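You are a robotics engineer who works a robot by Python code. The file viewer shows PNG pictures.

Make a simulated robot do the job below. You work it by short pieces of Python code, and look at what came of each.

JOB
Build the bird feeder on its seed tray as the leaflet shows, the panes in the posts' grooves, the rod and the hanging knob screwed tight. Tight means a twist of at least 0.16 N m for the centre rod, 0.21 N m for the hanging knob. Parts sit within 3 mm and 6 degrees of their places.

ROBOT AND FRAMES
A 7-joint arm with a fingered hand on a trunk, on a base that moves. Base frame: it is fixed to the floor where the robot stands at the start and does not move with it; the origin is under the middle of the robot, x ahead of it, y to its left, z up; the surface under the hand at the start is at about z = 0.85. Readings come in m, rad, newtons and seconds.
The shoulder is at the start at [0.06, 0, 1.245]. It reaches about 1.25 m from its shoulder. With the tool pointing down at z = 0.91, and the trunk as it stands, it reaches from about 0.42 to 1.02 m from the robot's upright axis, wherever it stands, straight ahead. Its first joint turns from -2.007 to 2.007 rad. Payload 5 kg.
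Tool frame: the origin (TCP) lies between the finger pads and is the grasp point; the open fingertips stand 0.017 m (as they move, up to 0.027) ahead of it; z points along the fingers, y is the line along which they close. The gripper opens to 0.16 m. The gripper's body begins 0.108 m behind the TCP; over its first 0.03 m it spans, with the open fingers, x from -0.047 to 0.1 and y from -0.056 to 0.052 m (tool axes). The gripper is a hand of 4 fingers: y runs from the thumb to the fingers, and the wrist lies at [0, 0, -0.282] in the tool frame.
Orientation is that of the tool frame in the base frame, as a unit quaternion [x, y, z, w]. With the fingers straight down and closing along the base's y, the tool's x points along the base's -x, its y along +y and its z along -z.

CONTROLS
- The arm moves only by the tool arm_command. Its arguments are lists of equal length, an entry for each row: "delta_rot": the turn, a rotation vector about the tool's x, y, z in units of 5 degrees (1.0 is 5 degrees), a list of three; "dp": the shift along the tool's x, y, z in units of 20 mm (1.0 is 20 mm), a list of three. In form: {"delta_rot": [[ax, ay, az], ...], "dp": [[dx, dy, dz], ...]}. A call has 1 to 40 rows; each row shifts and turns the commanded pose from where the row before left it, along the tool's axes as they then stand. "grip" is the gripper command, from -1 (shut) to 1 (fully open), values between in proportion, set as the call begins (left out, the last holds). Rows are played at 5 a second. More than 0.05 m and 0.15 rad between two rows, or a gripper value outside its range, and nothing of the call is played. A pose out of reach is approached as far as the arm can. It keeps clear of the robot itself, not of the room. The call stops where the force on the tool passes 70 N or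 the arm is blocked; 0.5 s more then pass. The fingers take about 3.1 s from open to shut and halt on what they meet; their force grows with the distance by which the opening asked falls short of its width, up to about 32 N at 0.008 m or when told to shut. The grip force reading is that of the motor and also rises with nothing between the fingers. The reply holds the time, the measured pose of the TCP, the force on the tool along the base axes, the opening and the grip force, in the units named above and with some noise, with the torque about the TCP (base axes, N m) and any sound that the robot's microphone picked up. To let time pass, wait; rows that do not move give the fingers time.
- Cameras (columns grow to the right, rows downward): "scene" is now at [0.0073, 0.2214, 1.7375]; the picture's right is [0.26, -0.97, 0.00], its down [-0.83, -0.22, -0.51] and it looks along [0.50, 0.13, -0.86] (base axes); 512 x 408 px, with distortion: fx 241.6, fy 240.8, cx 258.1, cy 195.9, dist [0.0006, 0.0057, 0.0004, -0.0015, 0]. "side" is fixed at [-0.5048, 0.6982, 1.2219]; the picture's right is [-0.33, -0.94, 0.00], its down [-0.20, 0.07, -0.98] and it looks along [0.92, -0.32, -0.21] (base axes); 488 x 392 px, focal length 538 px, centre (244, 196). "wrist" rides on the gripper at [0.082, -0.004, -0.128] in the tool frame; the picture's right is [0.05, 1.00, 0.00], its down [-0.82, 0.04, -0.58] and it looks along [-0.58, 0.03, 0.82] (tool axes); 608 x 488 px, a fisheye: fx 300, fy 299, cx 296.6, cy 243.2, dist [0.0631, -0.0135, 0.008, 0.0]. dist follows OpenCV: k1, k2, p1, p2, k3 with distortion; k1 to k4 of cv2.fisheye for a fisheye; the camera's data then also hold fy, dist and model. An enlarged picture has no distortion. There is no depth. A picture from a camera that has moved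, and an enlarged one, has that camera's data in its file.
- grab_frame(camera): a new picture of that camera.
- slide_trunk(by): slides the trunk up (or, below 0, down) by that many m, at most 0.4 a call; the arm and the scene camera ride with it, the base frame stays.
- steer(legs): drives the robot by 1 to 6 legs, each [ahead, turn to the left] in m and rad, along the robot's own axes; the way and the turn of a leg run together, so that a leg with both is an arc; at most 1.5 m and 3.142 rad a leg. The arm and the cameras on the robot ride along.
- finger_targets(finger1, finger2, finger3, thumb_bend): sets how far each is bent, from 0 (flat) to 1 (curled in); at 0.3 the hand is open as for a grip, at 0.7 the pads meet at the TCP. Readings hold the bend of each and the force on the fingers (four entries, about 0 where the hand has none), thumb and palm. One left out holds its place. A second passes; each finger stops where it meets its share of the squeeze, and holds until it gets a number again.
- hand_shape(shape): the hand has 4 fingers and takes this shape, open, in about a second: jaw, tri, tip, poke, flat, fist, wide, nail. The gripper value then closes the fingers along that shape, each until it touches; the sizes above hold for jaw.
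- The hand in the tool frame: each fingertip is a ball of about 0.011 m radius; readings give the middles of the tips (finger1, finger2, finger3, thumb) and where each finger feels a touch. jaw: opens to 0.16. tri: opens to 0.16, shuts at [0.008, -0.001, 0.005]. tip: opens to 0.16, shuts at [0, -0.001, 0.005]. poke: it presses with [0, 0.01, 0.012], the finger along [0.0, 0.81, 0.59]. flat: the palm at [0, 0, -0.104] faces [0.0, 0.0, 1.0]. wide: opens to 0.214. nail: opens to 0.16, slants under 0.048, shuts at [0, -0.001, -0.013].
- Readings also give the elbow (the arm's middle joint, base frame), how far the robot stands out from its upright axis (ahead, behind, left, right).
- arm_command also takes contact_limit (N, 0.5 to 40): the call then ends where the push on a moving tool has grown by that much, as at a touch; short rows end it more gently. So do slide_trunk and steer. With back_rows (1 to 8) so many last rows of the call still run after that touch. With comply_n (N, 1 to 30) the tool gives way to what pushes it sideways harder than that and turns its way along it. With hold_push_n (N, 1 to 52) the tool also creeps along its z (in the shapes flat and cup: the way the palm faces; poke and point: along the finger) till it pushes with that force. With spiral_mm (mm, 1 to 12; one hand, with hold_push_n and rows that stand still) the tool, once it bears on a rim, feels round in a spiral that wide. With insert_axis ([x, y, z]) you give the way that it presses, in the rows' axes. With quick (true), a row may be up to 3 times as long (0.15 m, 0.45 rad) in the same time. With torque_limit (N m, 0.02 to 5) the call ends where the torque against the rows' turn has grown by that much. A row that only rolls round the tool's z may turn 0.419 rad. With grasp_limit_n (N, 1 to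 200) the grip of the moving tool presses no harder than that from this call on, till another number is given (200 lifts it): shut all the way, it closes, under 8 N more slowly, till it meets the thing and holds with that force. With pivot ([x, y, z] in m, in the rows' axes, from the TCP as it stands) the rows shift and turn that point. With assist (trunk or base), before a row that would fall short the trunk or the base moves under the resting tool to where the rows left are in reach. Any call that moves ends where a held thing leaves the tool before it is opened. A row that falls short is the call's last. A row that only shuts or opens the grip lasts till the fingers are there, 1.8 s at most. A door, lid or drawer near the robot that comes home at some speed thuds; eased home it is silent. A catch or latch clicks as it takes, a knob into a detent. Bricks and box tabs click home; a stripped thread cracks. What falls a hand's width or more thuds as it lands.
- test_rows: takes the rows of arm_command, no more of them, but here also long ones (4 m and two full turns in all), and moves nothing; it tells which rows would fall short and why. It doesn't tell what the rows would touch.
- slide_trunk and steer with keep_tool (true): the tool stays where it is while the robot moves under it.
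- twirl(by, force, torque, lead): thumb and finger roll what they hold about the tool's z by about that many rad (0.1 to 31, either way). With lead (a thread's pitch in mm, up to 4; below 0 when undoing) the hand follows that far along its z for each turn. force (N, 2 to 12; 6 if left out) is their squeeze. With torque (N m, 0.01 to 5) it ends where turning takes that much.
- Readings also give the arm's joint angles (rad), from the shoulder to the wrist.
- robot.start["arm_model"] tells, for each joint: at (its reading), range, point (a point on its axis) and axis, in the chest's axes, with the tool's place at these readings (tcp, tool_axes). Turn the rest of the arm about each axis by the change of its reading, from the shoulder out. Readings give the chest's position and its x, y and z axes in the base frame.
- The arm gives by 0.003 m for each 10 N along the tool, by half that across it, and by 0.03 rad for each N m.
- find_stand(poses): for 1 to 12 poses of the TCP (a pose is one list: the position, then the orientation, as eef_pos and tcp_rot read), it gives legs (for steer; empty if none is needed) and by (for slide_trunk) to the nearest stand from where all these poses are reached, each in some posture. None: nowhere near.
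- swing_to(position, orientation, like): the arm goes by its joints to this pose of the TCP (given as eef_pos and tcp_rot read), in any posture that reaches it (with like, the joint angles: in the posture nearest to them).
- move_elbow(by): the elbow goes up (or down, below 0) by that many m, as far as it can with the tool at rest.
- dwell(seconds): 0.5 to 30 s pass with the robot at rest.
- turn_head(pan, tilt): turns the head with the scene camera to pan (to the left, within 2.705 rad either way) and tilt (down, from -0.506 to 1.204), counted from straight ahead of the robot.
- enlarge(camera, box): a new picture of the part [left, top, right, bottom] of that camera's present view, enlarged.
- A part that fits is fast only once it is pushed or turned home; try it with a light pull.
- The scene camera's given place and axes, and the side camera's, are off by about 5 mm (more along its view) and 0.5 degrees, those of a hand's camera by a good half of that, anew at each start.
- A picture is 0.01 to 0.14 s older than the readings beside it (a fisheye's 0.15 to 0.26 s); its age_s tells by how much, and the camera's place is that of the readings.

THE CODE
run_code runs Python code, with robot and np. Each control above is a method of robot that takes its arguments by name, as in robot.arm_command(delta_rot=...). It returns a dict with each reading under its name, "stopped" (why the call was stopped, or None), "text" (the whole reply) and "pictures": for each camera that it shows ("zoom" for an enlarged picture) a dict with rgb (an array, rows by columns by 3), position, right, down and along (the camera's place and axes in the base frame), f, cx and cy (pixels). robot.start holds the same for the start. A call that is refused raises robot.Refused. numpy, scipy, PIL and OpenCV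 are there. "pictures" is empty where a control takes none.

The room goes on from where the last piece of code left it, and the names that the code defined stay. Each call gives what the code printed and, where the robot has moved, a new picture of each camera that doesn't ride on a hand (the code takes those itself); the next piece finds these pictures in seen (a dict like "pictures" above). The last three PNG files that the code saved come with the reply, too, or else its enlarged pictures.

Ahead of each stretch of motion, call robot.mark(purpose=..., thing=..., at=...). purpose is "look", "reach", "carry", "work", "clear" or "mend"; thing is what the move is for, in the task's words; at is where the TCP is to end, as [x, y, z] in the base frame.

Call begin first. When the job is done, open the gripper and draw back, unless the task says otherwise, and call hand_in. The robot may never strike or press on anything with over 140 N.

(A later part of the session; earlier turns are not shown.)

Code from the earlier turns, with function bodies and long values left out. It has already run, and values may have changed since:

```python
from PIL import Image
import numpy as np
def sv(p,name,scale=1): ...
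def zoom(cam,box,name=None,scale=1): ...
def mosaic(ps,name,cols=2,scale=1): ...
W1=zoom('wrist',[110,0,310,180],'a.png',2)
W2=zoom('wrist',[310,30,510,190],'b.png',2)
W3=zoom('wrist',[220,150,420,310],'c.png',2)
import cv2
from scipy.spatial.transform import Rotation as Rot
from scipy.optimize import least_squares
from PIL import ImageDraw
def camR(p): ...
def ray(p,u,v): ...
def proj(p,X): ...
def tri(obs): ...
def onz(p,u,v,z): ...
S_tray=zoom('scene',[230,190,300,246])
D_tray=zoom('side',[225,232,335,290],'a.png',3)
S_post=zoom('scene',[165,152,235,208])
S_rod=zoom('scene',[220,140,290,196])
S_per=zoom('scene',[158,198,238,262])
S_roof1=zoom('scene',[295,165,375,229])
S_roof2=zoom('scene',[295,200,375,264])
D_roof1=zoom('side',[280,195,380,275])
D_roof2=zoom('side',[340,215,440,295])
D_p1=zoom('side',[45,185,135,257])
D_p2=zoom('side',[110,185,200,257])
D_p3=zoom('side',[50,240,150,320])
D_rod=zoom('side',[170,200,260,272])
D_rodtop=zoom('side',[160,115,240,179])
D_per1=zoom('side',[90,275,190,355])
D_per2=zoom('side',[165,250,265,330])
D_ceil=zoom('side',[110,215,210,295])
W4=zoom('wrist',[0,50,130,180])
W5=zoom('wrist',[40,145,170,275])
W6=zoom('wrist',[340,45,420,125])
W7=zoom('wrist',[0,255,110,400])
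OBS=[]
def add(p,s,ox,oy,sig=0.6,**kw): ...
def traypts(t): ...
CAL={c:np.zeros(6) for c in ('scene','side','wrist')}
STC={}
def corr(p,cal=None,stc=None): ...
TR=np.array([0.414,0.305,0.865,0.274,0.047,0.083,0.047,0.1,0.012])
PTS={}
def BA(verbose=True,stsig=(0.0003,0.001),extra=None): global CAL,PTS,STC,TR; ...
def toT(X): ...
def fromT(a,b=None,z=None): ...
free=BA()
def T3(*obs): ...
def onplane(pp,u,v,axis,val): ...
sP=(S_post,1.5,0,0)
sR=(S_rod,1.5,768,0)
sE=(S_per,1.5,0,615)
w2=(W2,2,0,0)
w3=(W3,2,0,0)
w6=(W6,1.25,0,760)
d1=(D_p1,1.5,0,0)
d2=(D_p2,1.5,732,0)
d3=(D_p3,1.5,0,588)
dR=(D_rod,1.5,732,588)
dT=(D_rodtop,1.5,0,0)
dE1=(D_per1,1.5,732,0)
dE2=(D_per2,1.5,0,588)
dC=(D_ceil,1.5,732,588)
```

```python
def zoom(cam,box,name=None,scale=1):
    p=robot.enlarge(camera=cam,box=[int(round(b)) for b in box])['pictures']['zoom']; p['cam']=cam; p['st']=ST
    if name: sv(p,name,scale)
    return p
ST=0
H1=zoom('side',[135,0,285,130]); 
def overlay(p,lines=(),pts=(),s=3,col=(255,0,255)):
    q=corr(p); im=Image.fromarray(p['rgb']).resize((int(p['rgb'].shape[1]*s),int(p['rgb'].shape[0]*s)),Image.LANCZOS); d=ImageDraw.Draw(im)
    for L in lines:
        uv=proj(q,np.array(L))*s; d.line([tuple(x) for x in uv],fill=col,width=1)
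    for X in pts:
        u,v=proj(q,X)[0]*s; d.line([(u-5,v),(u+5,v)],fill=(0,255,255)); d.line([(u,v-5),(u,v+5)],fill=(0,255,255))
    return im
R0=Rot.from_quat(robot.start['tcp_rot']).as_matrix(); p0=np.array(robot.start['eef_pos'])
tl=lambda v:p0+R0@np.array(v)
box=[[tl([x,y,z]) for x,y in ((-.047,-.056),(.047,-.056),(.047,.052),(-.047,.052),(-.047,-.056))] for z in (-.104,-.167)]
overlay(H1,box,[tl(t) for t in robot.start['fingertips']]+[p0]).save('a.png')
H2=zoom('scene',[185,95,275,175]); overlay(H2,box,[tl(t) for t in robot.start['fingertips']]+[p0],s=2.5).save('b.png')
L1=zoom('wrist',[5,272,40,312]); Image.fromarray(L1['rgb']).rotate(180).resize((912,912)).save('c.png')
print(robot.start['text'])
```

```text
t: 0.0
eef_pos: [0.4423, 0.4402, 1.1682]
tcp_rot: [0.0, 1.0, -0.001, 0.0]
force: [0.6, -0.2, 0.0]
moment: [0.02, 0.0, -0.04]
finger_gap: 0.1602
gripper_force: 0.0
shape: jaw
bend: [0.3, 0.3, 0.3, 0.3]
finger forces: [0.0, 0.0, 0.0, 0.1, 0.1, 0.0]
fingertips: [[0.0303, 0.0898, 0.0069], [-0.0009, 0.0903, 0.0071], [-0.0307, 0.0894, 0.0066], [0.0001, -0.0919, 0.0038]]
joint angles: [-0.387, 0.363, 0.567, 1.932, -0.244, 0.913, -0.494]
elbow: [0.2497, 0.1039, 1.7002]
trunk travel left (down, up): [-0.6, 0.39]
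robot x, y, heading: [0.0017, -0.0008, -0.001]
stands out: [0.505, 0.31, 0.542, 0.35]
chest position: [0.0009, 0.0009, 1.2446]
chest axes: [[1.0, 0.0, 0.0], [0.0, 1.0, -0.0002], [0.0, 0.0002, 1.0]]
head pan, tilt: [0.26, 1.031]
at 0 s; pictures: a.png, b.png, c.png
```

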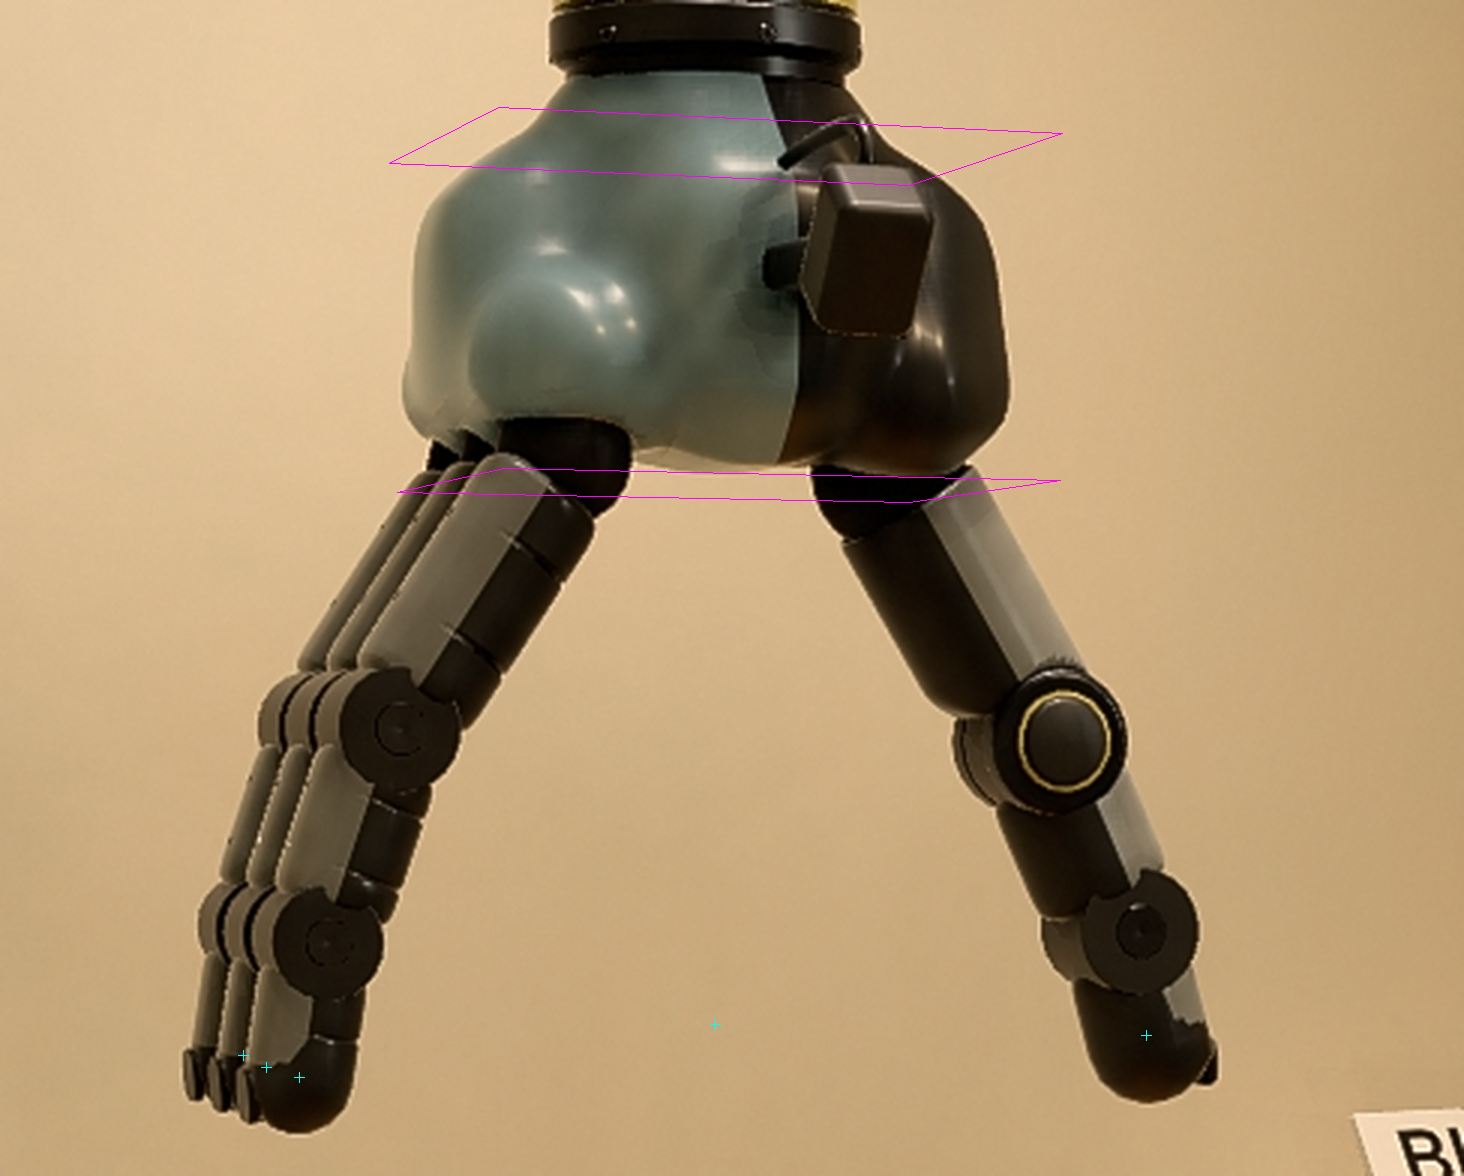

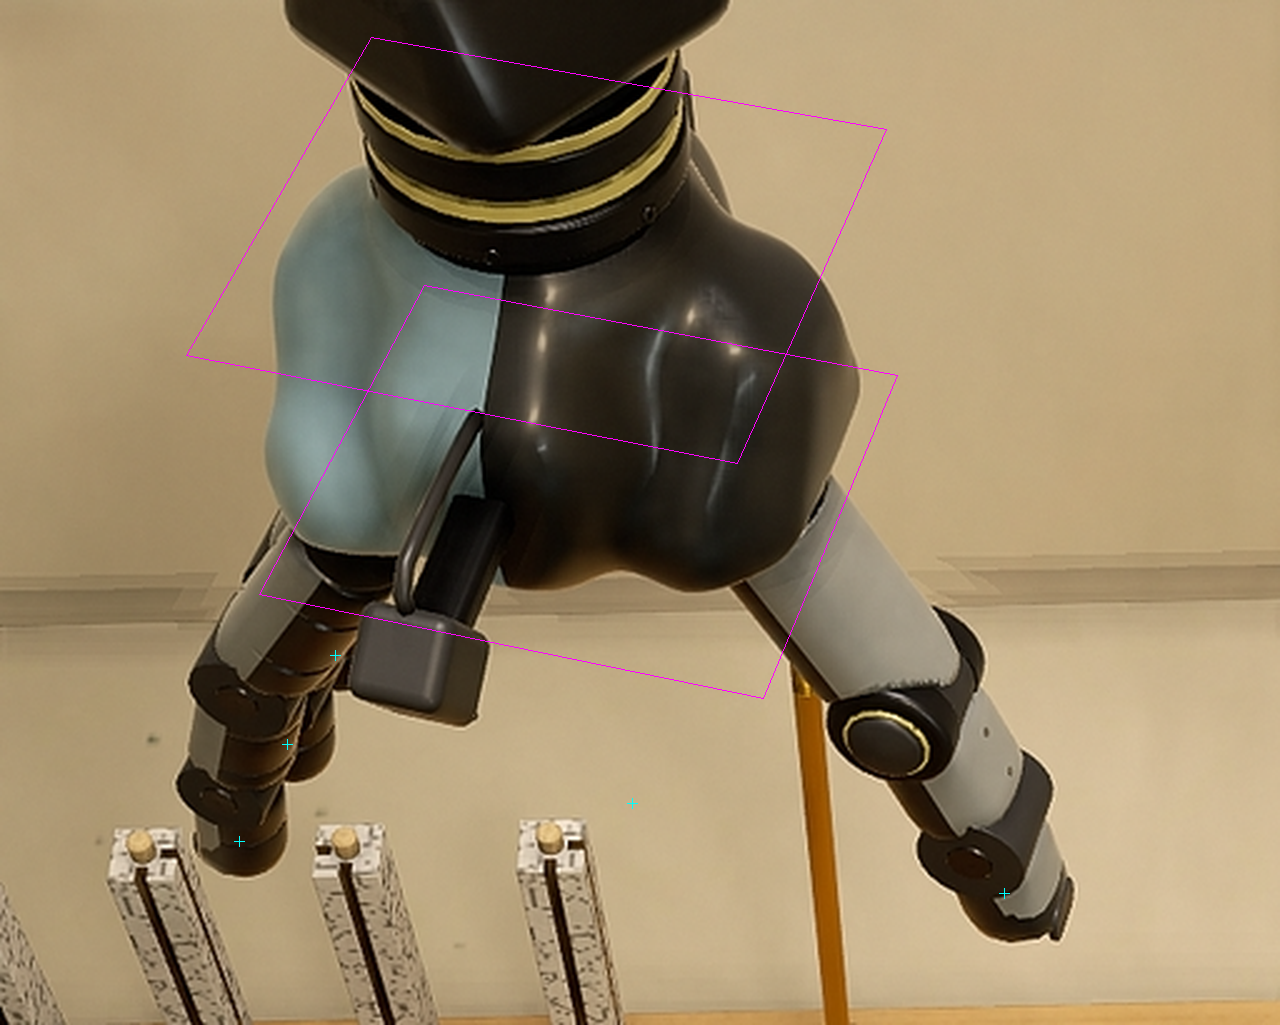

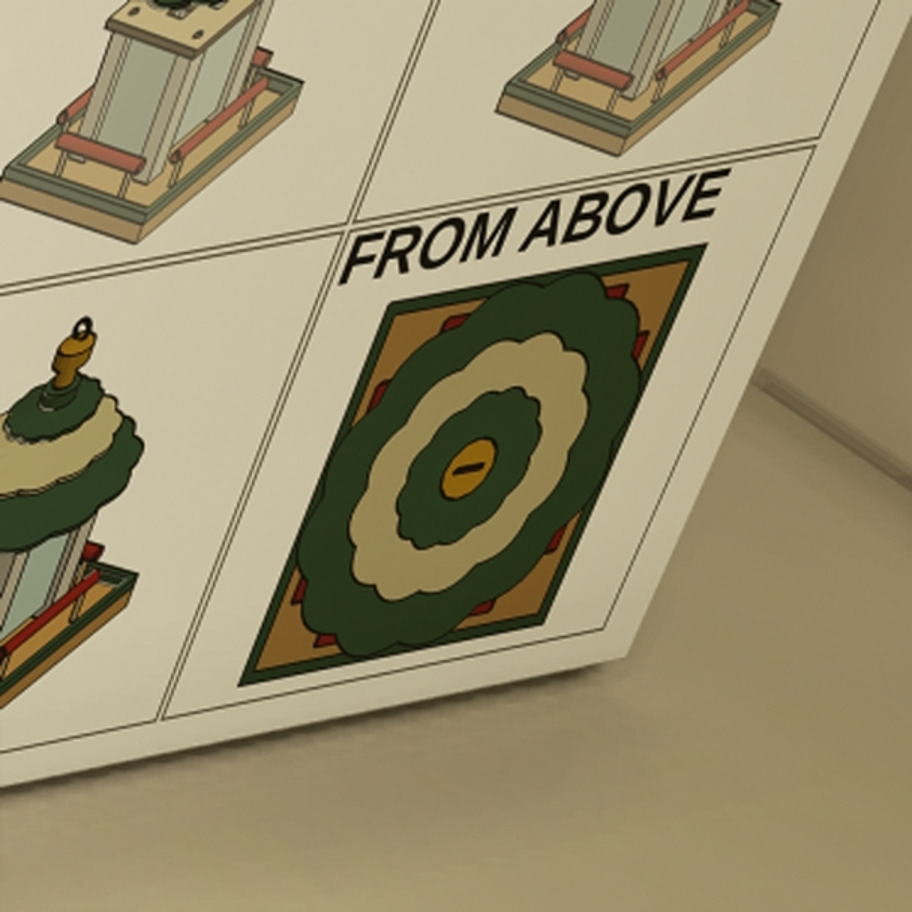

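```python
def RT(): return Rot.from_euler('z',TR[3]).as_matrix()
def Rz(d): return Rot.from_euler('z',d,degrees=True).as_matrix()
RD=np.diag([-1.,1,-1])
def ori(yaw=0,ldir=0,lean=0):
    # tool down, turned by yaw about the vertical from (y=+b,x=-a); wrist leans toward ldir (deg from +a) by lean
    ax=np.array([-np.sin(np.radians(ldir)),np.cos(np.radians(ldir)),0])
    return RT()@Rot.from_rotvec(ax*np.radians(lean)).as_matrix()@Rz(yaw)@RD
def pose7(p,R): return list(map(float,np.r_[p,Rot.from_matrix(R).as_quat()]))
last=robot.start
def meas(r=None):
    r=r or last; return np.array(r['eef_pos']),Rot.from_quat(r['tcp_rot']).as_matrix()
CMD=list(meas())
def rows_from(poses,start=None):
    p,R=start or CMD; dp=[];dr=[]
    for q,Q in poses:
        dp.append((R.T@(q-p)/0.02).tolist()); dr.append((Rot.from_matrix(R.T@Q).as_rotvec()/np.radians(5)).tolist()); p,R=q,Q
    return dict(dp=dp,delta_rot=dr)
def test(poses):
    r=robot.test_rows(**rows_from(poses)); return r['text']
r=robot.grab_frame(camera='side'); print(r.keys()); print(r['text'])
tests={'rod':[(fromT(171,75,195),ori())],'rodplace':[(fromT(0,0,203),ori())],
'NR -b':[(fromT(-45,-45,100),ori(90,-90,25))],'NR -a':[(fromT(-45,-45,100),ori(0,180,25))],'NL -a':[(fromT(-45,45,100),ori(0,180,25))],
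'perchN':[(fromT(-80,0,33),ori(90,180,25))],'perchN2':[(fromT(-80,0,33),ori(-90,180,25))],'perchN3':[(fromT(-80,0,33),ori(0,180,10))],'mid':[(fromT(-49,-197,8),ori())],'small':[(fromT(-60,-331,4),ori())],
'paneN':[(fromT(-45,0,110),ori(90,-90,38))],'paneN2':[(fromT(-45,0,110),ori(-90,90,38))],'paneL':[(fromT(0,45,110),ori(180,0,38))],'paneL2':[(fromT(0,45,110),ori(0,180,38))],'perchpick':[(fromT(-90,187,28),ori(90,180,25))]}
for k,v in tests.items(): print(k,':',test(v))
```

```text
dict_keys(['stopped', 'text', 'taken', 'pictures'])
taken
rod : every row is in reach
fingertips at the last pose, as now bent (base frame): [[0.493, 0.512, 1.073], [0.522, 0.52, 1.073], [0.55, 0.529, 1.073], [0.574, 0.346, 1.076]]
rodplace : every row is in reach
fingertips at the last pose, as now bent (base frame): [[0.351, 0.391, 1.081], [0.379, 0.399, 1.081], [0.408, 0.408, 1.081], [0.432, 0.225, 1.084]]
NR -b : every row is in reach
fingertips at the last pose, as now bent (base frame): [[0.296, 0.208, 0.966], [0.288, 0.234, 0.979], [0.28, 0.26, 0.991], [0.463, 0.285, 0.981]]
NR -a : would fall short: row 1 (row 1: joint 4 at its end (1 is at the shoulder); short by 0.054 m and 0.105 rad; the last pose is in reach with the trunk moved by -0.2 m; with assist the robot looks for a place from which the rows are in reach)
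fingertips at the last pose, as now bent (base frame): [[0.326, 0.337, 0.966], [0.352, 0.344, 0.979], [0.378, 0.352, 0.991], [0.403, 0.17, 0.981]]
NL -a : would fall short: row 1 (row 1: joint 4 at its end (1 is at the shoulder); short by 0.005 m and 0.017 rad; the last pose is in reach with the trunk moved by -0.05 m; with assist the robot looks for a place from which the rows are in reach)
fingertips at the last pose, as now bent (base frame): [[0.3, 0.423, 0.966], [0.326, 0.431, 0.979], [0.352, 0.438, 0.992], [0.377, 0.256, 0.981]]
perchN : would fall short: row 1 (row 1: joint 4 at its end (1 is at the shoulder); short by 0.057 m and 0.349 rad; the last pose is in reach with the trunk moved by 0.15 m; with assist the robot looks for a place from which the rows are in reach)
fingertips at the last pose, as now bent (base frame): [[0.262, 0.239, 0.873], [0.253, 0.268, 0.873], [0.245, 0.297, 0.874], [0.41, 0.315, 0.953]]
perchN2 : would fall short: row 1 (row 1: joint 4 at its end (1 is at the shoulder); short by 0.08 m and 0.349 rad; the last pose is in reach with the trunk moved by 0.15 m; with assist the robot looks for a place from which the rows are in reach)
fingertips at the last pose, as now bent (base frame): [[0.401, 0.343, 0.95], [0.41, 0.315, 0.95], [0.418, 0.286, 0.95], [0.25, 0.267, 0.875]]
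perchN3 : every row is in reach
fingertips at the last pose, as now bent (base frame): [[0.276, 0.369, 0.906], [0.304, 0.377, 0.911], [0.332, 0.385, 0.916], [0.356, 0.203, 0.914]]
mid : every row is in reach
fingertips at the last pose, as now bent (base frame): [[0.36, 0.188, 0.886], [0.389, 0.197, 0.886], [0.418, 0.205, 0.886], [0.441, 0.023, 0.888]]
small : every row is in reach
fingertips at the last pose, as now bent (base frame): [[0.388, 0.057, 0.881], [0.417, 0.065, 0.882], [0.446, 0.074, 0.882], [0.469, -0.109, 0.884]]
paneN : every row is in reach
fingertips at the last pose, as now bent (base frame): [[0.281, 0.256, 0.971], [0.275, 0.279, 0.989], [0.268, 0.301, 1.008], [0.45, 0.329, 0.992]]
paneN2 : every row is in reach
fingertips at the last pose, as now bent (base frame): [[0.443, 0.345, 0.971], [0.45, 0.322, 0.99], [0.456, 0.299, 1.008], [0.275, 0.272, 0.992]]
paneL : every row is in reach
fingertips at the last pose, as now bent (base frame): [[0.437, 0.276, 0.971], [0.414, 0.269, 0.989], [0.391, 0.262, 1.008], [0.364, 0.444, 0.992]]
paneL2 : would fall short: row 1 (row 1: joint 4 at its end (1 is at the shoulder); short by 0.01 m and 0.035 rad; the last pose is in reach with the trunk moved by 0.1 m; with assist the robot looks for a place from which the rows are in reach)
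fingertips at the last pose, as now bent (base frame): [[0.348, 0.437, 0.971], [0.371, 0.444, 0.99], [0.393, 0.451, 1.008], [0.421, 0.269, 0.992]]
perchpick : every row is in reach
fingertips at the last pose, as now bent (base frame): [[0.199, 0.416, 0.869], [0.19, 0.444, 0.869], [0.181, 0.473, 0.869], [0.347, 0.491, 0.949]]
at 0 s; pictures: scene, side
```

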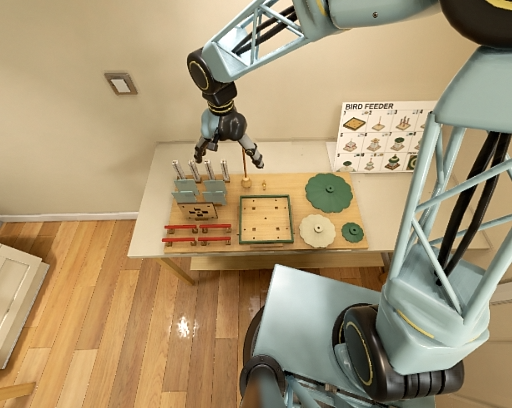

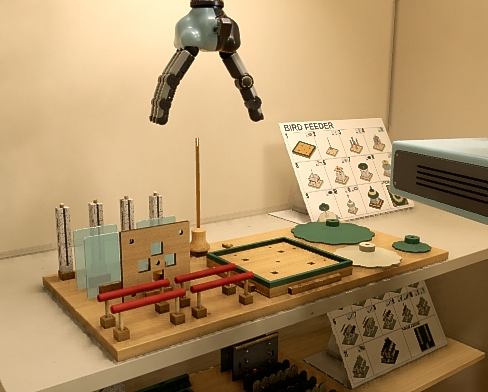

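```python
from scipy.spatial.transform import Slerp
def gv(mm): return float(np.clip(mm/80-1,-1,1))
def plan(wps,v=0.036,w=0.13,blend=0.03,start=None,acc=3):
    P=[np.array((start or CMD)[0])]+[np.array(x[0]) for x in wps]; Q=[(start or CMD)[1]]+[x[1] for x in wps]
    # dense polyline with rounded corners
    seg=[max(np.linalg.norm(P[i+1]-P[i])/v,Rot.from_matrix(Q[i].T@Q[i+1]).magnitude()/w,1e-6) for i in range(len(P)-1)]
    S=np.r_[0,np.cumsum(seg)]; sl=Slerp(S,Rot.from_matrix(np.array(Q)))
    def lin(s): return np.array([np.interp(s,S,[p[k] for p in P]) for k in range(3)])
    def at(s):
        for i in range(1,len(P)-1):
            h=min(blend/v,seg[i-1]/2,seg[i]/2)
            if h>0 and abs(s-S[i])<h:
                t=(s-S[i]+h)/(2*h); a,b,c=S[i]-h,S[i],S[i]+h
                p=(1-t)**2*lin(a)+2*t*(1-t)*lin(b)+t*t*lin(c)
                r1=sl(a+(b-a)*t); r2=sl(min(b+(c-b)*t,S[-1])); return p,(r1*Rot.from_rotvec(t*(r1.inv()*r2).as_rotvec())).as_matrix()
        return lin(s),sl(min(s,S[-1])).as_matrix()
    n=1
    while True:
        wts=np.array([min(1,(i+1)/acc,(n-i)/acc) for i in range(n)])
        if wts.sum()>=S[-1]-1e-9: break
        n+=1
    ss=np.cumsum(wts)/wts.sum()*S[-1]
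    return [at(s) for s in ss]
def tdesc(R):
    # yaw / lean of a tool frame in the tray frame
    M=RT().T@R; up=-M[:,2]; lean=np.degrees(np.arccos(np.clip(up[2],-1,1))); ld=np.degrees(np.arctan2(up[1],up[0]))
    ax=np.array([-np.sin(np.radians(ld)),np.cos(np.radians(ld)),0]); Y=Rot.from_rotvec(-ax*np.radians(lean)).as_matrix()@M@RD
    return 'yaw %.2f ldir %.0f lean %.2f'%(np.degrees(np.arctan2(Y[1,0],Y[0,0])),ld,lean)
LOG=[]
def rep(r,full=False):
    global last,ST
    last=r; ST+=1; LOG.append({k:v for k,v in r.items() if k!='pictures'})
    p,R=meas(r)
    print('t %.1f T'%r['t'],toT(p).round(1),tdesc(R),'| err mm',((p-CMD[0])@RT()*1000).round(1),'F',(np.array(r['force'])@RT()).round(1),'M',(np.array(r['moment'])@RT()).round(2),'gap %.1f gf %.1f'%(r['finger_gap']*1000,r['gripper_force']),'STOP: '+str(r['stopped']) if r['stopped'] else '')
    if full: print(r['text'])
    else:
        for l in r['text'].split('\n'):
            if not any(l.startswith(k) for k in ('t:','eef_pos','tcp_rot','force:','moment:','finger_gap','gripper_force','shape','bend','finger forces','fingertips','joint angles','elbow','trunk travel','robot x','stands out','chest','head pan')): print('   >',l)
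    return r
def run(poses,still=0,**kw):
    global CMD
    poses=list(poses)+[poses[-1] if len(poses) else tuple(CMD)]*still
    for i in range(0,len(poses),40):
        ch=poses[i:i+40]
        r=robot.arm_command(**rows_from(ch),**kw)
        CMD=list(meas(r)) if (r['stopped'] or 'hold_push_n' in kw or 'comply_n' in kw) else [ch[-1][0].copy(),ch[-1][1].copy()]
        rep(r)
        if r['stopped']: break
    return r
def go(wps,v=0.036,w=0.13,blend=0.03,still=0,acc=3,**kw): return run(plan(wps,v,w,blend,acc=acc),still=still,**kw)
def mark(purpose,thing,at): robot.mark(purpose=purpose,thing=thing,at=[float(x) for x in at])
def grab(cam):
    p=robot.grab_frame(camera=cam)['pictures'][cam]; p['cam']=cam; p['st']=ST; return p
def zat(cam,X,px,name=None,scale=1,full=None):
    f=full or grab(cam); u,v=proj(corr(f),X)[0]; H,W=f['rgb'].shape[:2]; asp=1 if cam=='wrist' else 0.8
    w=px;h=px*asp; l=np.clip(u-w/2,0,W-w); t=np.clip(v-h/2,0,H-h)
    return zoom(cam,[l,t,l+w,t+h],name,scale)
mark('reach','centre rod',fromT(170.7,75,192))
rep(robot.hand_shape(shape='tip'),True)
r=go([(fromT(170.7,75,262),ori())],grip=gv(36),still=2)
print(r['text'])
wa=grab('wrist'); sv(wa,'a.png',2)
Hs=zat('side',fromT(171,75,300),150,'b.png',2.5)
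```

```text
t 0.9 T [ 71.3 111.2 283.2] yaw -16.66 ldir 73 lean 0.11 | err mm [0. 0. 0.] F [-0.9  0.3 -0.4] M [-0.01  0.01  0.03] gap 160.2 gf 0.1 
t: 0.9
eef_pos: [0.4423, 0.4402, 1.1682]
tcp_rot: [0.0, 1.0, -0.001, 0.0]
force: [-0.9, 0.0, -0.4]
moment: [-0.01, 0.01, 0.03]
finger_gap: 0.1602
gripper_force: 0.1
shape: tip
bend: [0.03, 0.3, 0.03, 0.25]
finger forces: [0.0, 0.0, 0.1, 0.0, 0.0, 0.0]
fingertips: [[0.0304, 0.1218, -0.0131], [-0.0009, 0.0903, 0.0071], [-0.0298, 0.1219, -0.0122], [0.0, -0.0932, 0.004]]
joint angles: [-0.387, 0.363, 0.567, 1.932, -0.244, 0.913, -0.496]
elbow: [0.2497, 0.1039, 1.7002]
trunk travel left (down, up): [-0.6, 0.39]
robot x, y, heading: [0.0017, -0.0008, -0.001]
stands out: [0.505, 0.31, 0.578, 0.35]
chest position: [0.0009, 0.0009, 1.2446]
chest axes: [[1.0, 0.0, -0.0001], [0.0, 1.0, -0.0002], [0.0001, 0.0002, 1.0]]
head pan, tilt: [0.26, 1.031]
t 2.8 T [169.4  76.1 261.1] yaw -0.11 ldir 37 lean 0.32 | err mm [-1.3  1.1 -0.9] F [-1.1  0.1  0.5] M [ 0.02  0.03 -0.01] gap 65.6 gf 0.1 
   > mean force: [0.36, -0.1, -0.24]
   > joints allow a turn about the tool's z of: [5.061, -2.793]
t: 2.8
eef_pos: [0.5463, 0.4347, 1.1461]
tcp_rot: [-0.144, 0.99, -0.002, -0.002]
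force: [-1.1, -0.2, 0.5]
mean force: [0.36, -0.1, -0.24]
moment: [0.01, 0.03, -0.01]
finger_gap: 0.0656
gripper_force: 0.1
shape: tip
bend: [0.04, 0.58, 0.04, 0.49]
finger forces: [0.1, 0.1, 0.0, 0.0, 0.0, 0.0]
fingertips: [[0.0293, 0.1213, -0.0119], [-0.0002, 0.0354, 0.0054], [-0.03, 0.1213, -0.0122], [0.0, -0.0536, 0.0047]]
joint angles: [-0.293, 0.52, 0.576, 1.763, -0.335, 0.962, -0.855]
elbow: [0.32, 0.1029, 1.6604]
joints allow a turn about the tool's z of: [5.061, -2.793]
trunk travel left (down, up): [-0.6, 0.39]
robot x, y, heading: [0.0017, -0.0008, -0.001]
stands out: [0.611, 0.31, 0.576, 0.35]
chest position: [0.0009, 0.0009, 1.2446]
chest axes: [[1.0, 0.0, -0.0001], [0.0, 1.0, -0.0002], [0.0001, 0.0002, 1.0]]
head pan, tilt: [0.26, 1.031]
at 3 s; pictures: scene, side, a.png, b.png
```

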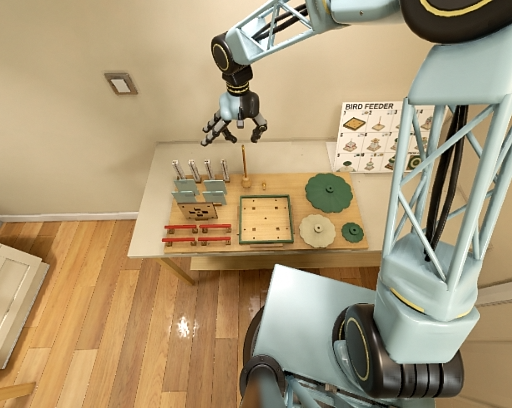

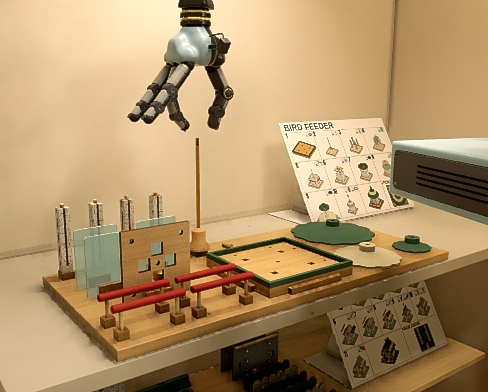

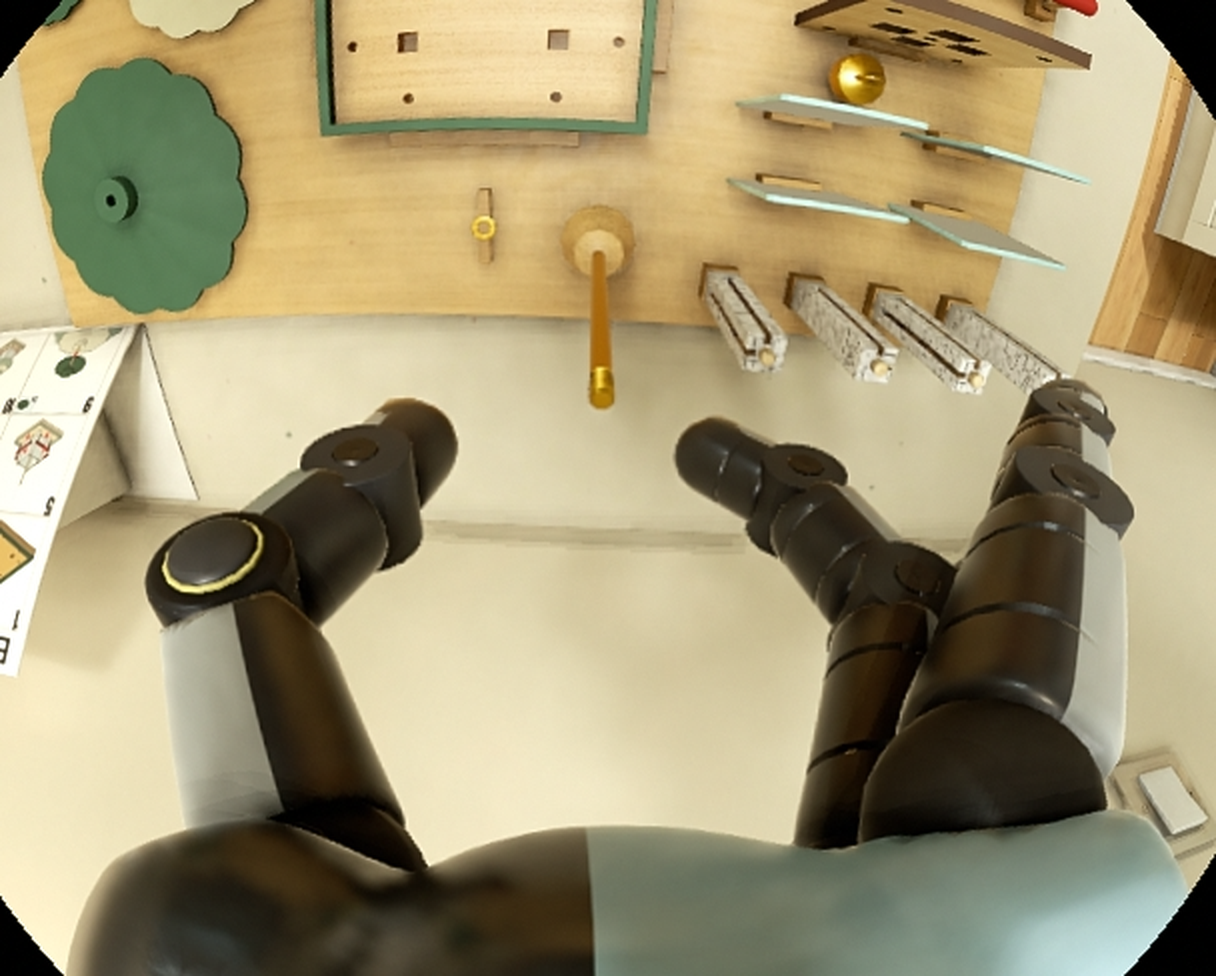

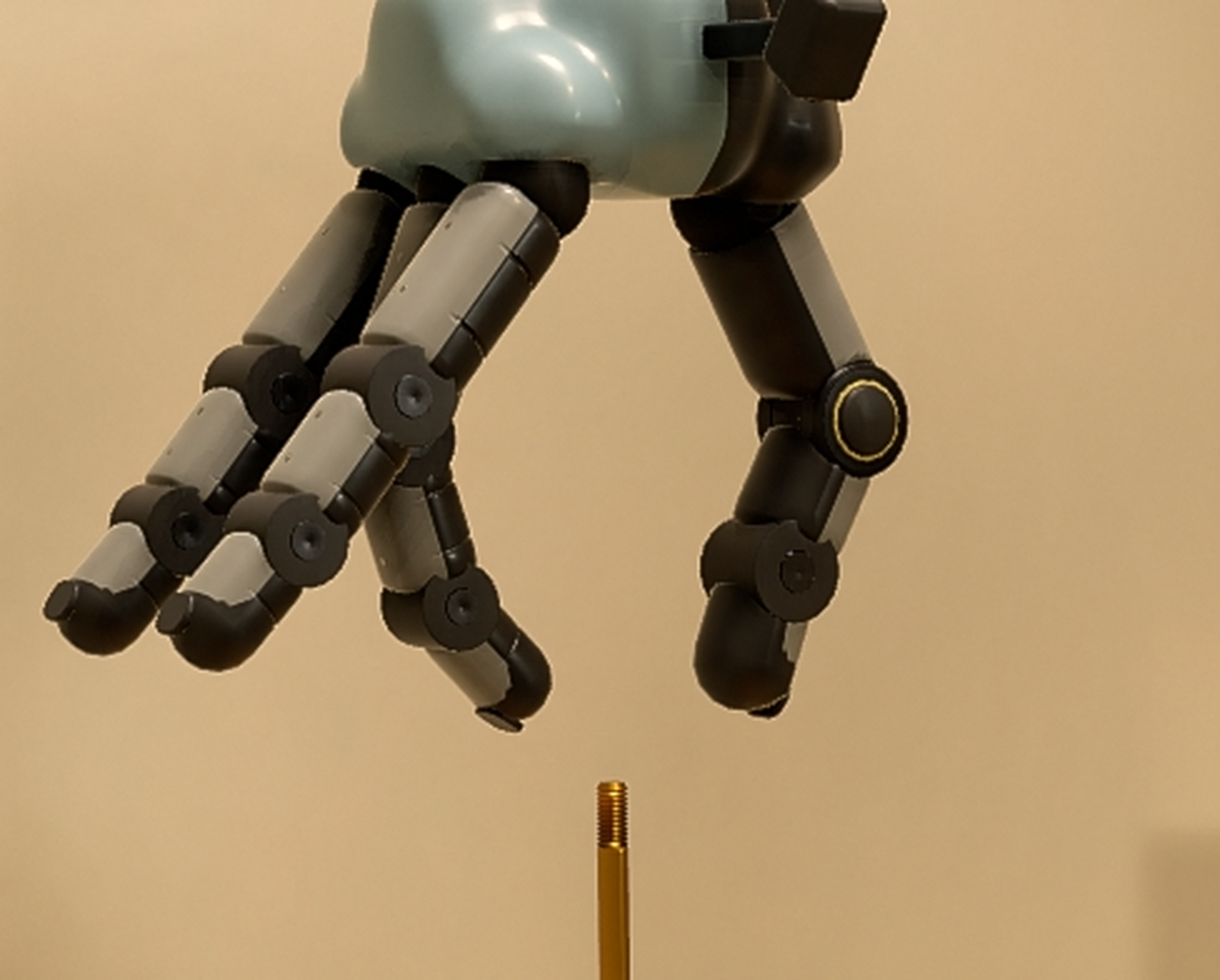

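```python
def rect(p,c,half=12,res=10,e1=(0,-1,0),e2=(-1,0,0)):
    # rectified patch around tray-frame point c (mm); columns along e1, rows along e2
    n=int(2*half*res); g=(np.arange(n)+0.5)/res-half; U,V=np.meshgrid(g,g)
    X=np.array(c,float)+U[...,None]*np.array(e1)+V[...,None]*np.array(e2)
    Xw=TR[:3]+X.reshape(-1,3)/1000@RT().T
    uv=proj(corr(p),Xw).reshape(n,n,2)-0.5
    return cv2.remap(p['rgb'],uv[...,0].astype('f'),uv[...,1].astype('f'),cv2.INTER_CUBIC),X
def blob(p,name,half=12):
    c=toT(PTS[name]); u,v=proj(corr(p),PTS[name])[0]; H,W=p['rgb'].shape[:2]
    if not(8<u<W-8 and 8<v<H-8): return None
    im,X=rect(p,c,half); g=cv2.GaussianBlur(im[...,:2].mean(2).astype('f'),(0,0),1.5)
    bg=np.median(np.r_[g[:15].ravel(),g[-15:].ravel(),g[:,:15].ravel(),g[:,-15:].ravel()])
    m=(g<bg*0.72).astype('u1'); n,lab,st,ce=cv2.connectedComponentsWithStats(m)
    if n<2: return None
    k=1+np.argmin([np.hypot(*(ce[i]-half*10))+(1e3 if st[i,4]<600 else 0) for i in range(1,n)])
    x,y,w,h,a=st[k]
    if x==0 or y==0 or x+w>=m.shape[1] or y+h>=m.shape[0] or a<600: return None
    hull=cv2.convexHull(np.argwhere(lab==k)[:,::-1].astype('i')); M=cv2.moments(hull); cx,cy=M['m10']/M['m00'],M['m01']/M['m00']
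    Xc=X[0,0]+np.array([-cy/10,-cx/10,0]); vis=im.copy(); cv2.polylines(vis,[hull],True,(255,0,255))
    cv2.putText(vis,name,(2,20),0,0.7,(255,255,255),2)
    return proj(corr(p),fromT(Xc))[0],Xc-c,(w/10,h/10),vis
HOLES=['C','qFL','qFR','qNL','qNR','hFl','hFr','hLf','hLn','hRf','hRn','hNl','hNr']
def autoholes(p,names=HOLES,addobs=True,sig=0.5,pr=True):
    vs=[]
    for n in names:
        b=blob(p,n)
        if b is None: continue
        if abs(b[2][0]-b[2][1])>1.5: continue
        if pr: print(n,b[1][:2].round(2),b[2],end='; ')
        vs.append(Image.fromarray(b[3]))
        if addobs:
            OBS[:]=[o for o in OBS if not(o[0]==n and o[1] is p)]; OBS.append((n,p,b[0][0],b[0][1],sig))
    if pr: print()
    return vs
Wb1=zoom('wrist',[155,0,335,130]); Wb2=zoom('wrist',[270,95,410,235]); Wb3=zoom('wrist',[0,20,135,165]); Wb4=zoom('wrist',[365,0,555,150])
vs=autoholes(Wb1)+autoholes(W1)+autoholes(S_tray); mosaic(vs,'a.png',cols=8,scale=0.7)
mosaic([overlay(p,pts=list(PTS.values()),s=1.25) for p in (Wb1,Wb2,Wb3,Wb4)],'b.png')
```

```text
qFL [0.06 0.16] (np.float64(12.6), np.float64(12.6)); qFR [0.04 0.2 ] (np.float64(12.7), np.float64(12.7)); hFl [0.14 0.14] (np.float64(6.7), np.float64(6.7)); hFr [0.09 0.18] (np.float64(6.7), np.float64(6.6)); hLf [0.11 0.21] (np.float64(6.8), np.float64(6.6)); hRf [0.   0.16] (np.float64(6.8), np.float64(6.8)); 
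C [ 0.25 -0.07] (np.float64(8.6), np.float64(8.7)); qFL [ 0.25 -0.03] (np.float64(12.7), np.float64(12.7)); qFR [ 0.3  -0.07] (np.float64(12.7), np.float64(12.8)); qNL [ 0.16 -0.08] (np.float64(12.7), np.float64(12.6)); qNR [ 0.21 -0.09] (np.float64(12.7), np.float64(12.7)); hFl [ 0.3  -0.02] (np.float64(6.8), np.float64(6.8)); hFr [ 0.35 -0.07] (np.float64(6.8), np.float64(6.9)); hLf [0.21 0.05] (np.float64(6.8), np.float64(6.7)); hLn [0.23 0.01] (np.float64(6.8), np.float64(6.7)); hRf [ 0.24 -0.15] (np.float64(6.9), np.float64(6.9)); hRn [ 0.23 -0.16] (np.float64(6.9), np.float64(6.7)); hNl [ 0.16 -0.06] (np.float64(6.8), np.float64(6.7)); hNr [ 0.15 -0.05] (np.float64(6.9), np.float64(6.7)); 
C [-0.13 -0.1 ] (np.float64(8.7), np.float64(8.7)); qFL [-0.12 -0.17] (np.float64(12.8), np.float64(12.8)); qFR [-0.04 -0.08] (np.float64(12.7), np.float64(12.8)); qNL [-0.22 -0.17] (np.float64(12.7), np.float64(12.6)); qNR [-0.15 -0.09] (np.float64(12.8), np.float64(12.7)); hFl [-0.03 -0.16] (np.float64(6.8), np.float64(6.8)); hFr [ 0.01 -0.07] (np.float64(6.9), np.float64(6.9)); hLf [-0.19 -0.12] (np.float64(6.8), np.float64(6.8)); hLn [-0.21 -0.08] (np.float64(6.7), np.float64(6.8)); hRf [-0.09 -0.13] (np.float64(7.0), np.float64(7.0)); hRn [-0.15 -0.12] (np.float64(6.9), np.float64(6.9)); hNl [-0.33 -0.12] (np.float64(7.0), np.float64(6.9)); hNr [-0.31 -0.05] (np.float64(6.8), np.float64(6.7));
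at 3 s; pictures: a.png, b.png
```

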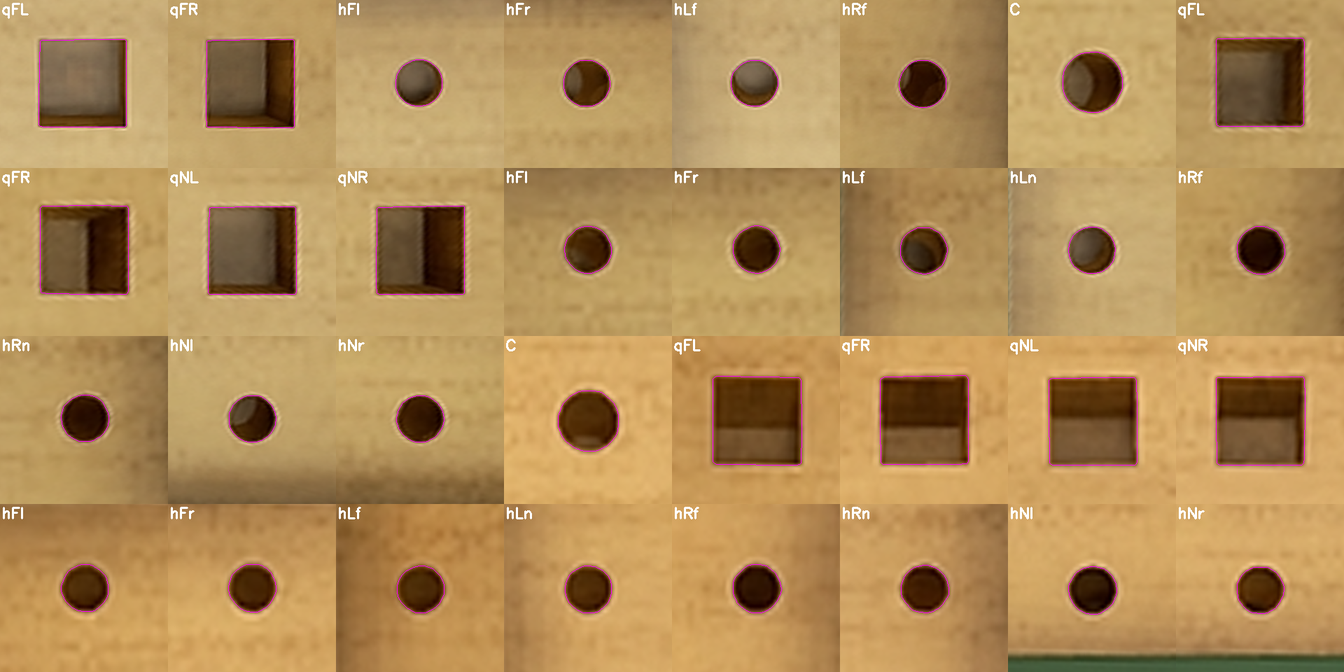

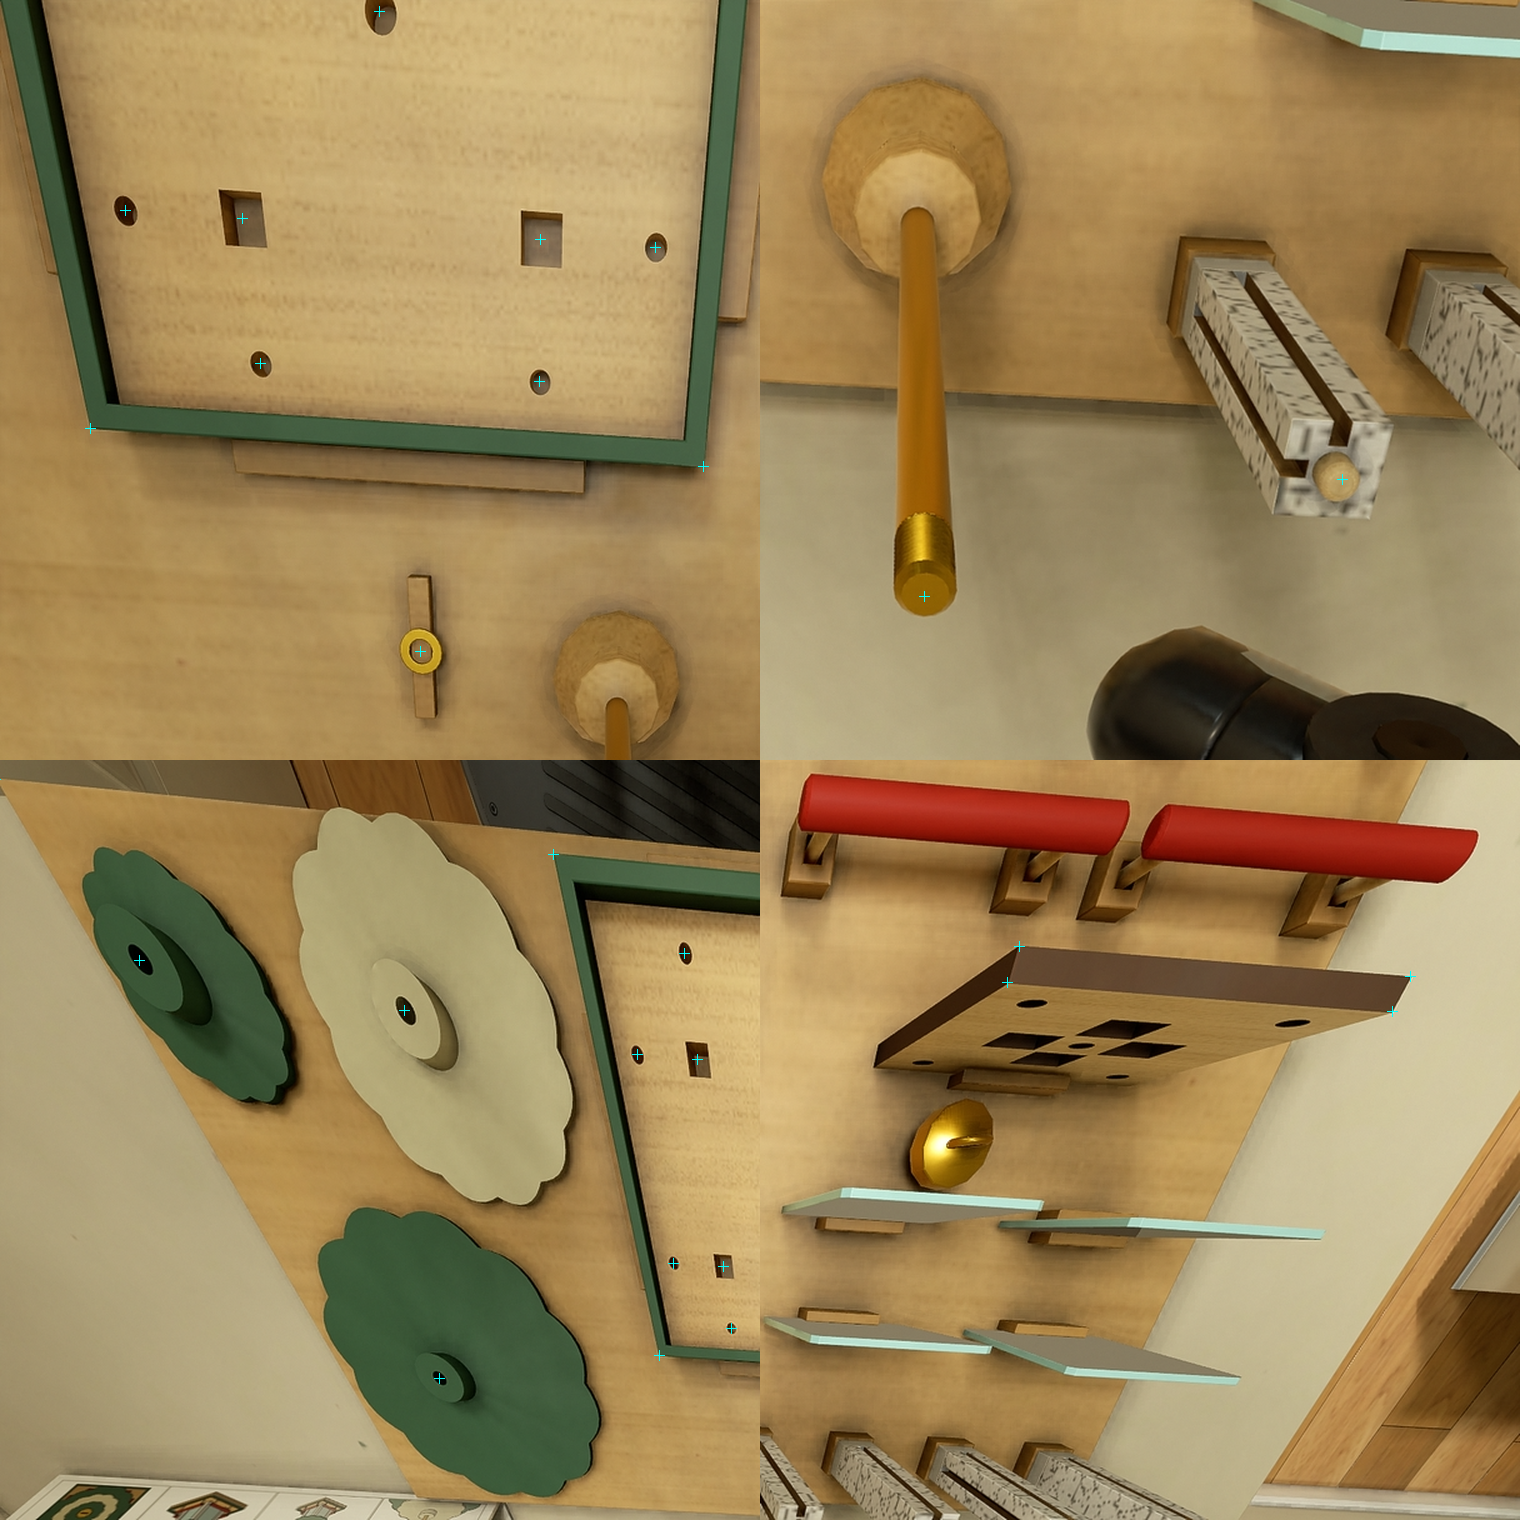

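```python
add(Wb1,1.25,0,0,rFR=(90,429),rFL=(703,467),washer=(421,651)); add(Wb2,1.25,760,0,sig=1,rodtop=(925,594)); add(Wb3,1.25,0,760,sig=1,small=(140,960),mid=(406,1011),big=(440,1378),rNR=(553,855))
add(Wb4,1.25,760,760,sig=1,cFR=(1019,946),cBR=(1007,981),cFL=(1410,977),cBL=(1392,1012))
OBS[:]=[o for o in OBS if not(o[0]=='cFR' and o[1] is S_per)]
autoholes(Wb3,pr=False); autoholes(D_tray,['C','qFL','qFR','qNL','qNR','hFl','hFr','hRf','hRn'])
def exT(P): return np.zeros(0)
free=BA()
p1,R1=meas()
F1=zoom('wrist',[235,180,365,290]); F2=zat('side',p1,80); F3=zat('scene',p1,45)
tp=[p1+R1@np.array(v) for v in ([0,.029,.0055],[0,-.031,.0045])]
mosaic([overlay(F1,pts=tp,s=1.5),overlay(F2,pts=tp,s=1.5),overlay(F3,pts=tp,s=1.5)],'a.png')
```

```text
C [-0.28  0.2 ] (np.float64(8.7), np.float64(8.8)); qFL [-0.43  0.28] (np.float64(12.9), np.float64(12.8)); qFR [-0.24  0.16] (np.float64(13.0), np.float64(12.7)); qNL [-0.19  0.2 ] (np.float64(12.8), np.float64(12.7)); qNR [-0.02  0.07] (np.float64(12.9), np.float64(12.8)); hFl [-0.49  0.19] (np.float64(6.8), np.float64(6.6)); hFr [-0.33  0.18] (np.float64(6.7), np.float64(6.8)); hRf [-0.11 -0.15] (np.float64(7.1), np.float64(7.0)); hRn [ 0.11 -0.08] (np.float64(6.7), np.float64(6.6)); 
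cost 27.77779774774938 n 258
tray [0.4056 0.3131 0.885  0.2901 0.0451 0.0802 0.0451 0.1    0.0099] sd [0.0017 0.0019 0.0028 0.0025 0.0002 0.0004 0.0002 0.0004 0.0002]
scene [-0.0024 -0.0031  0.0023 -0.0029 -0.0134 -0.0046] [0.0024 0.0022 0.0039 0.0021 0.0024 0.0025]
side [-0.0055  0.     -0.004   0.0034  0.0003 -0.0052] [0.0027 0.0024 0.0043 0.001  0.0025 0.0011]
wrist [-0.0026 -0.0006 -0.0004  0.0013 -0.0004 -0.0018] [0.0016 0.0015 0.0024 0.0015 0.0018 0.0023]
at 3 s; pictures: a.png
```

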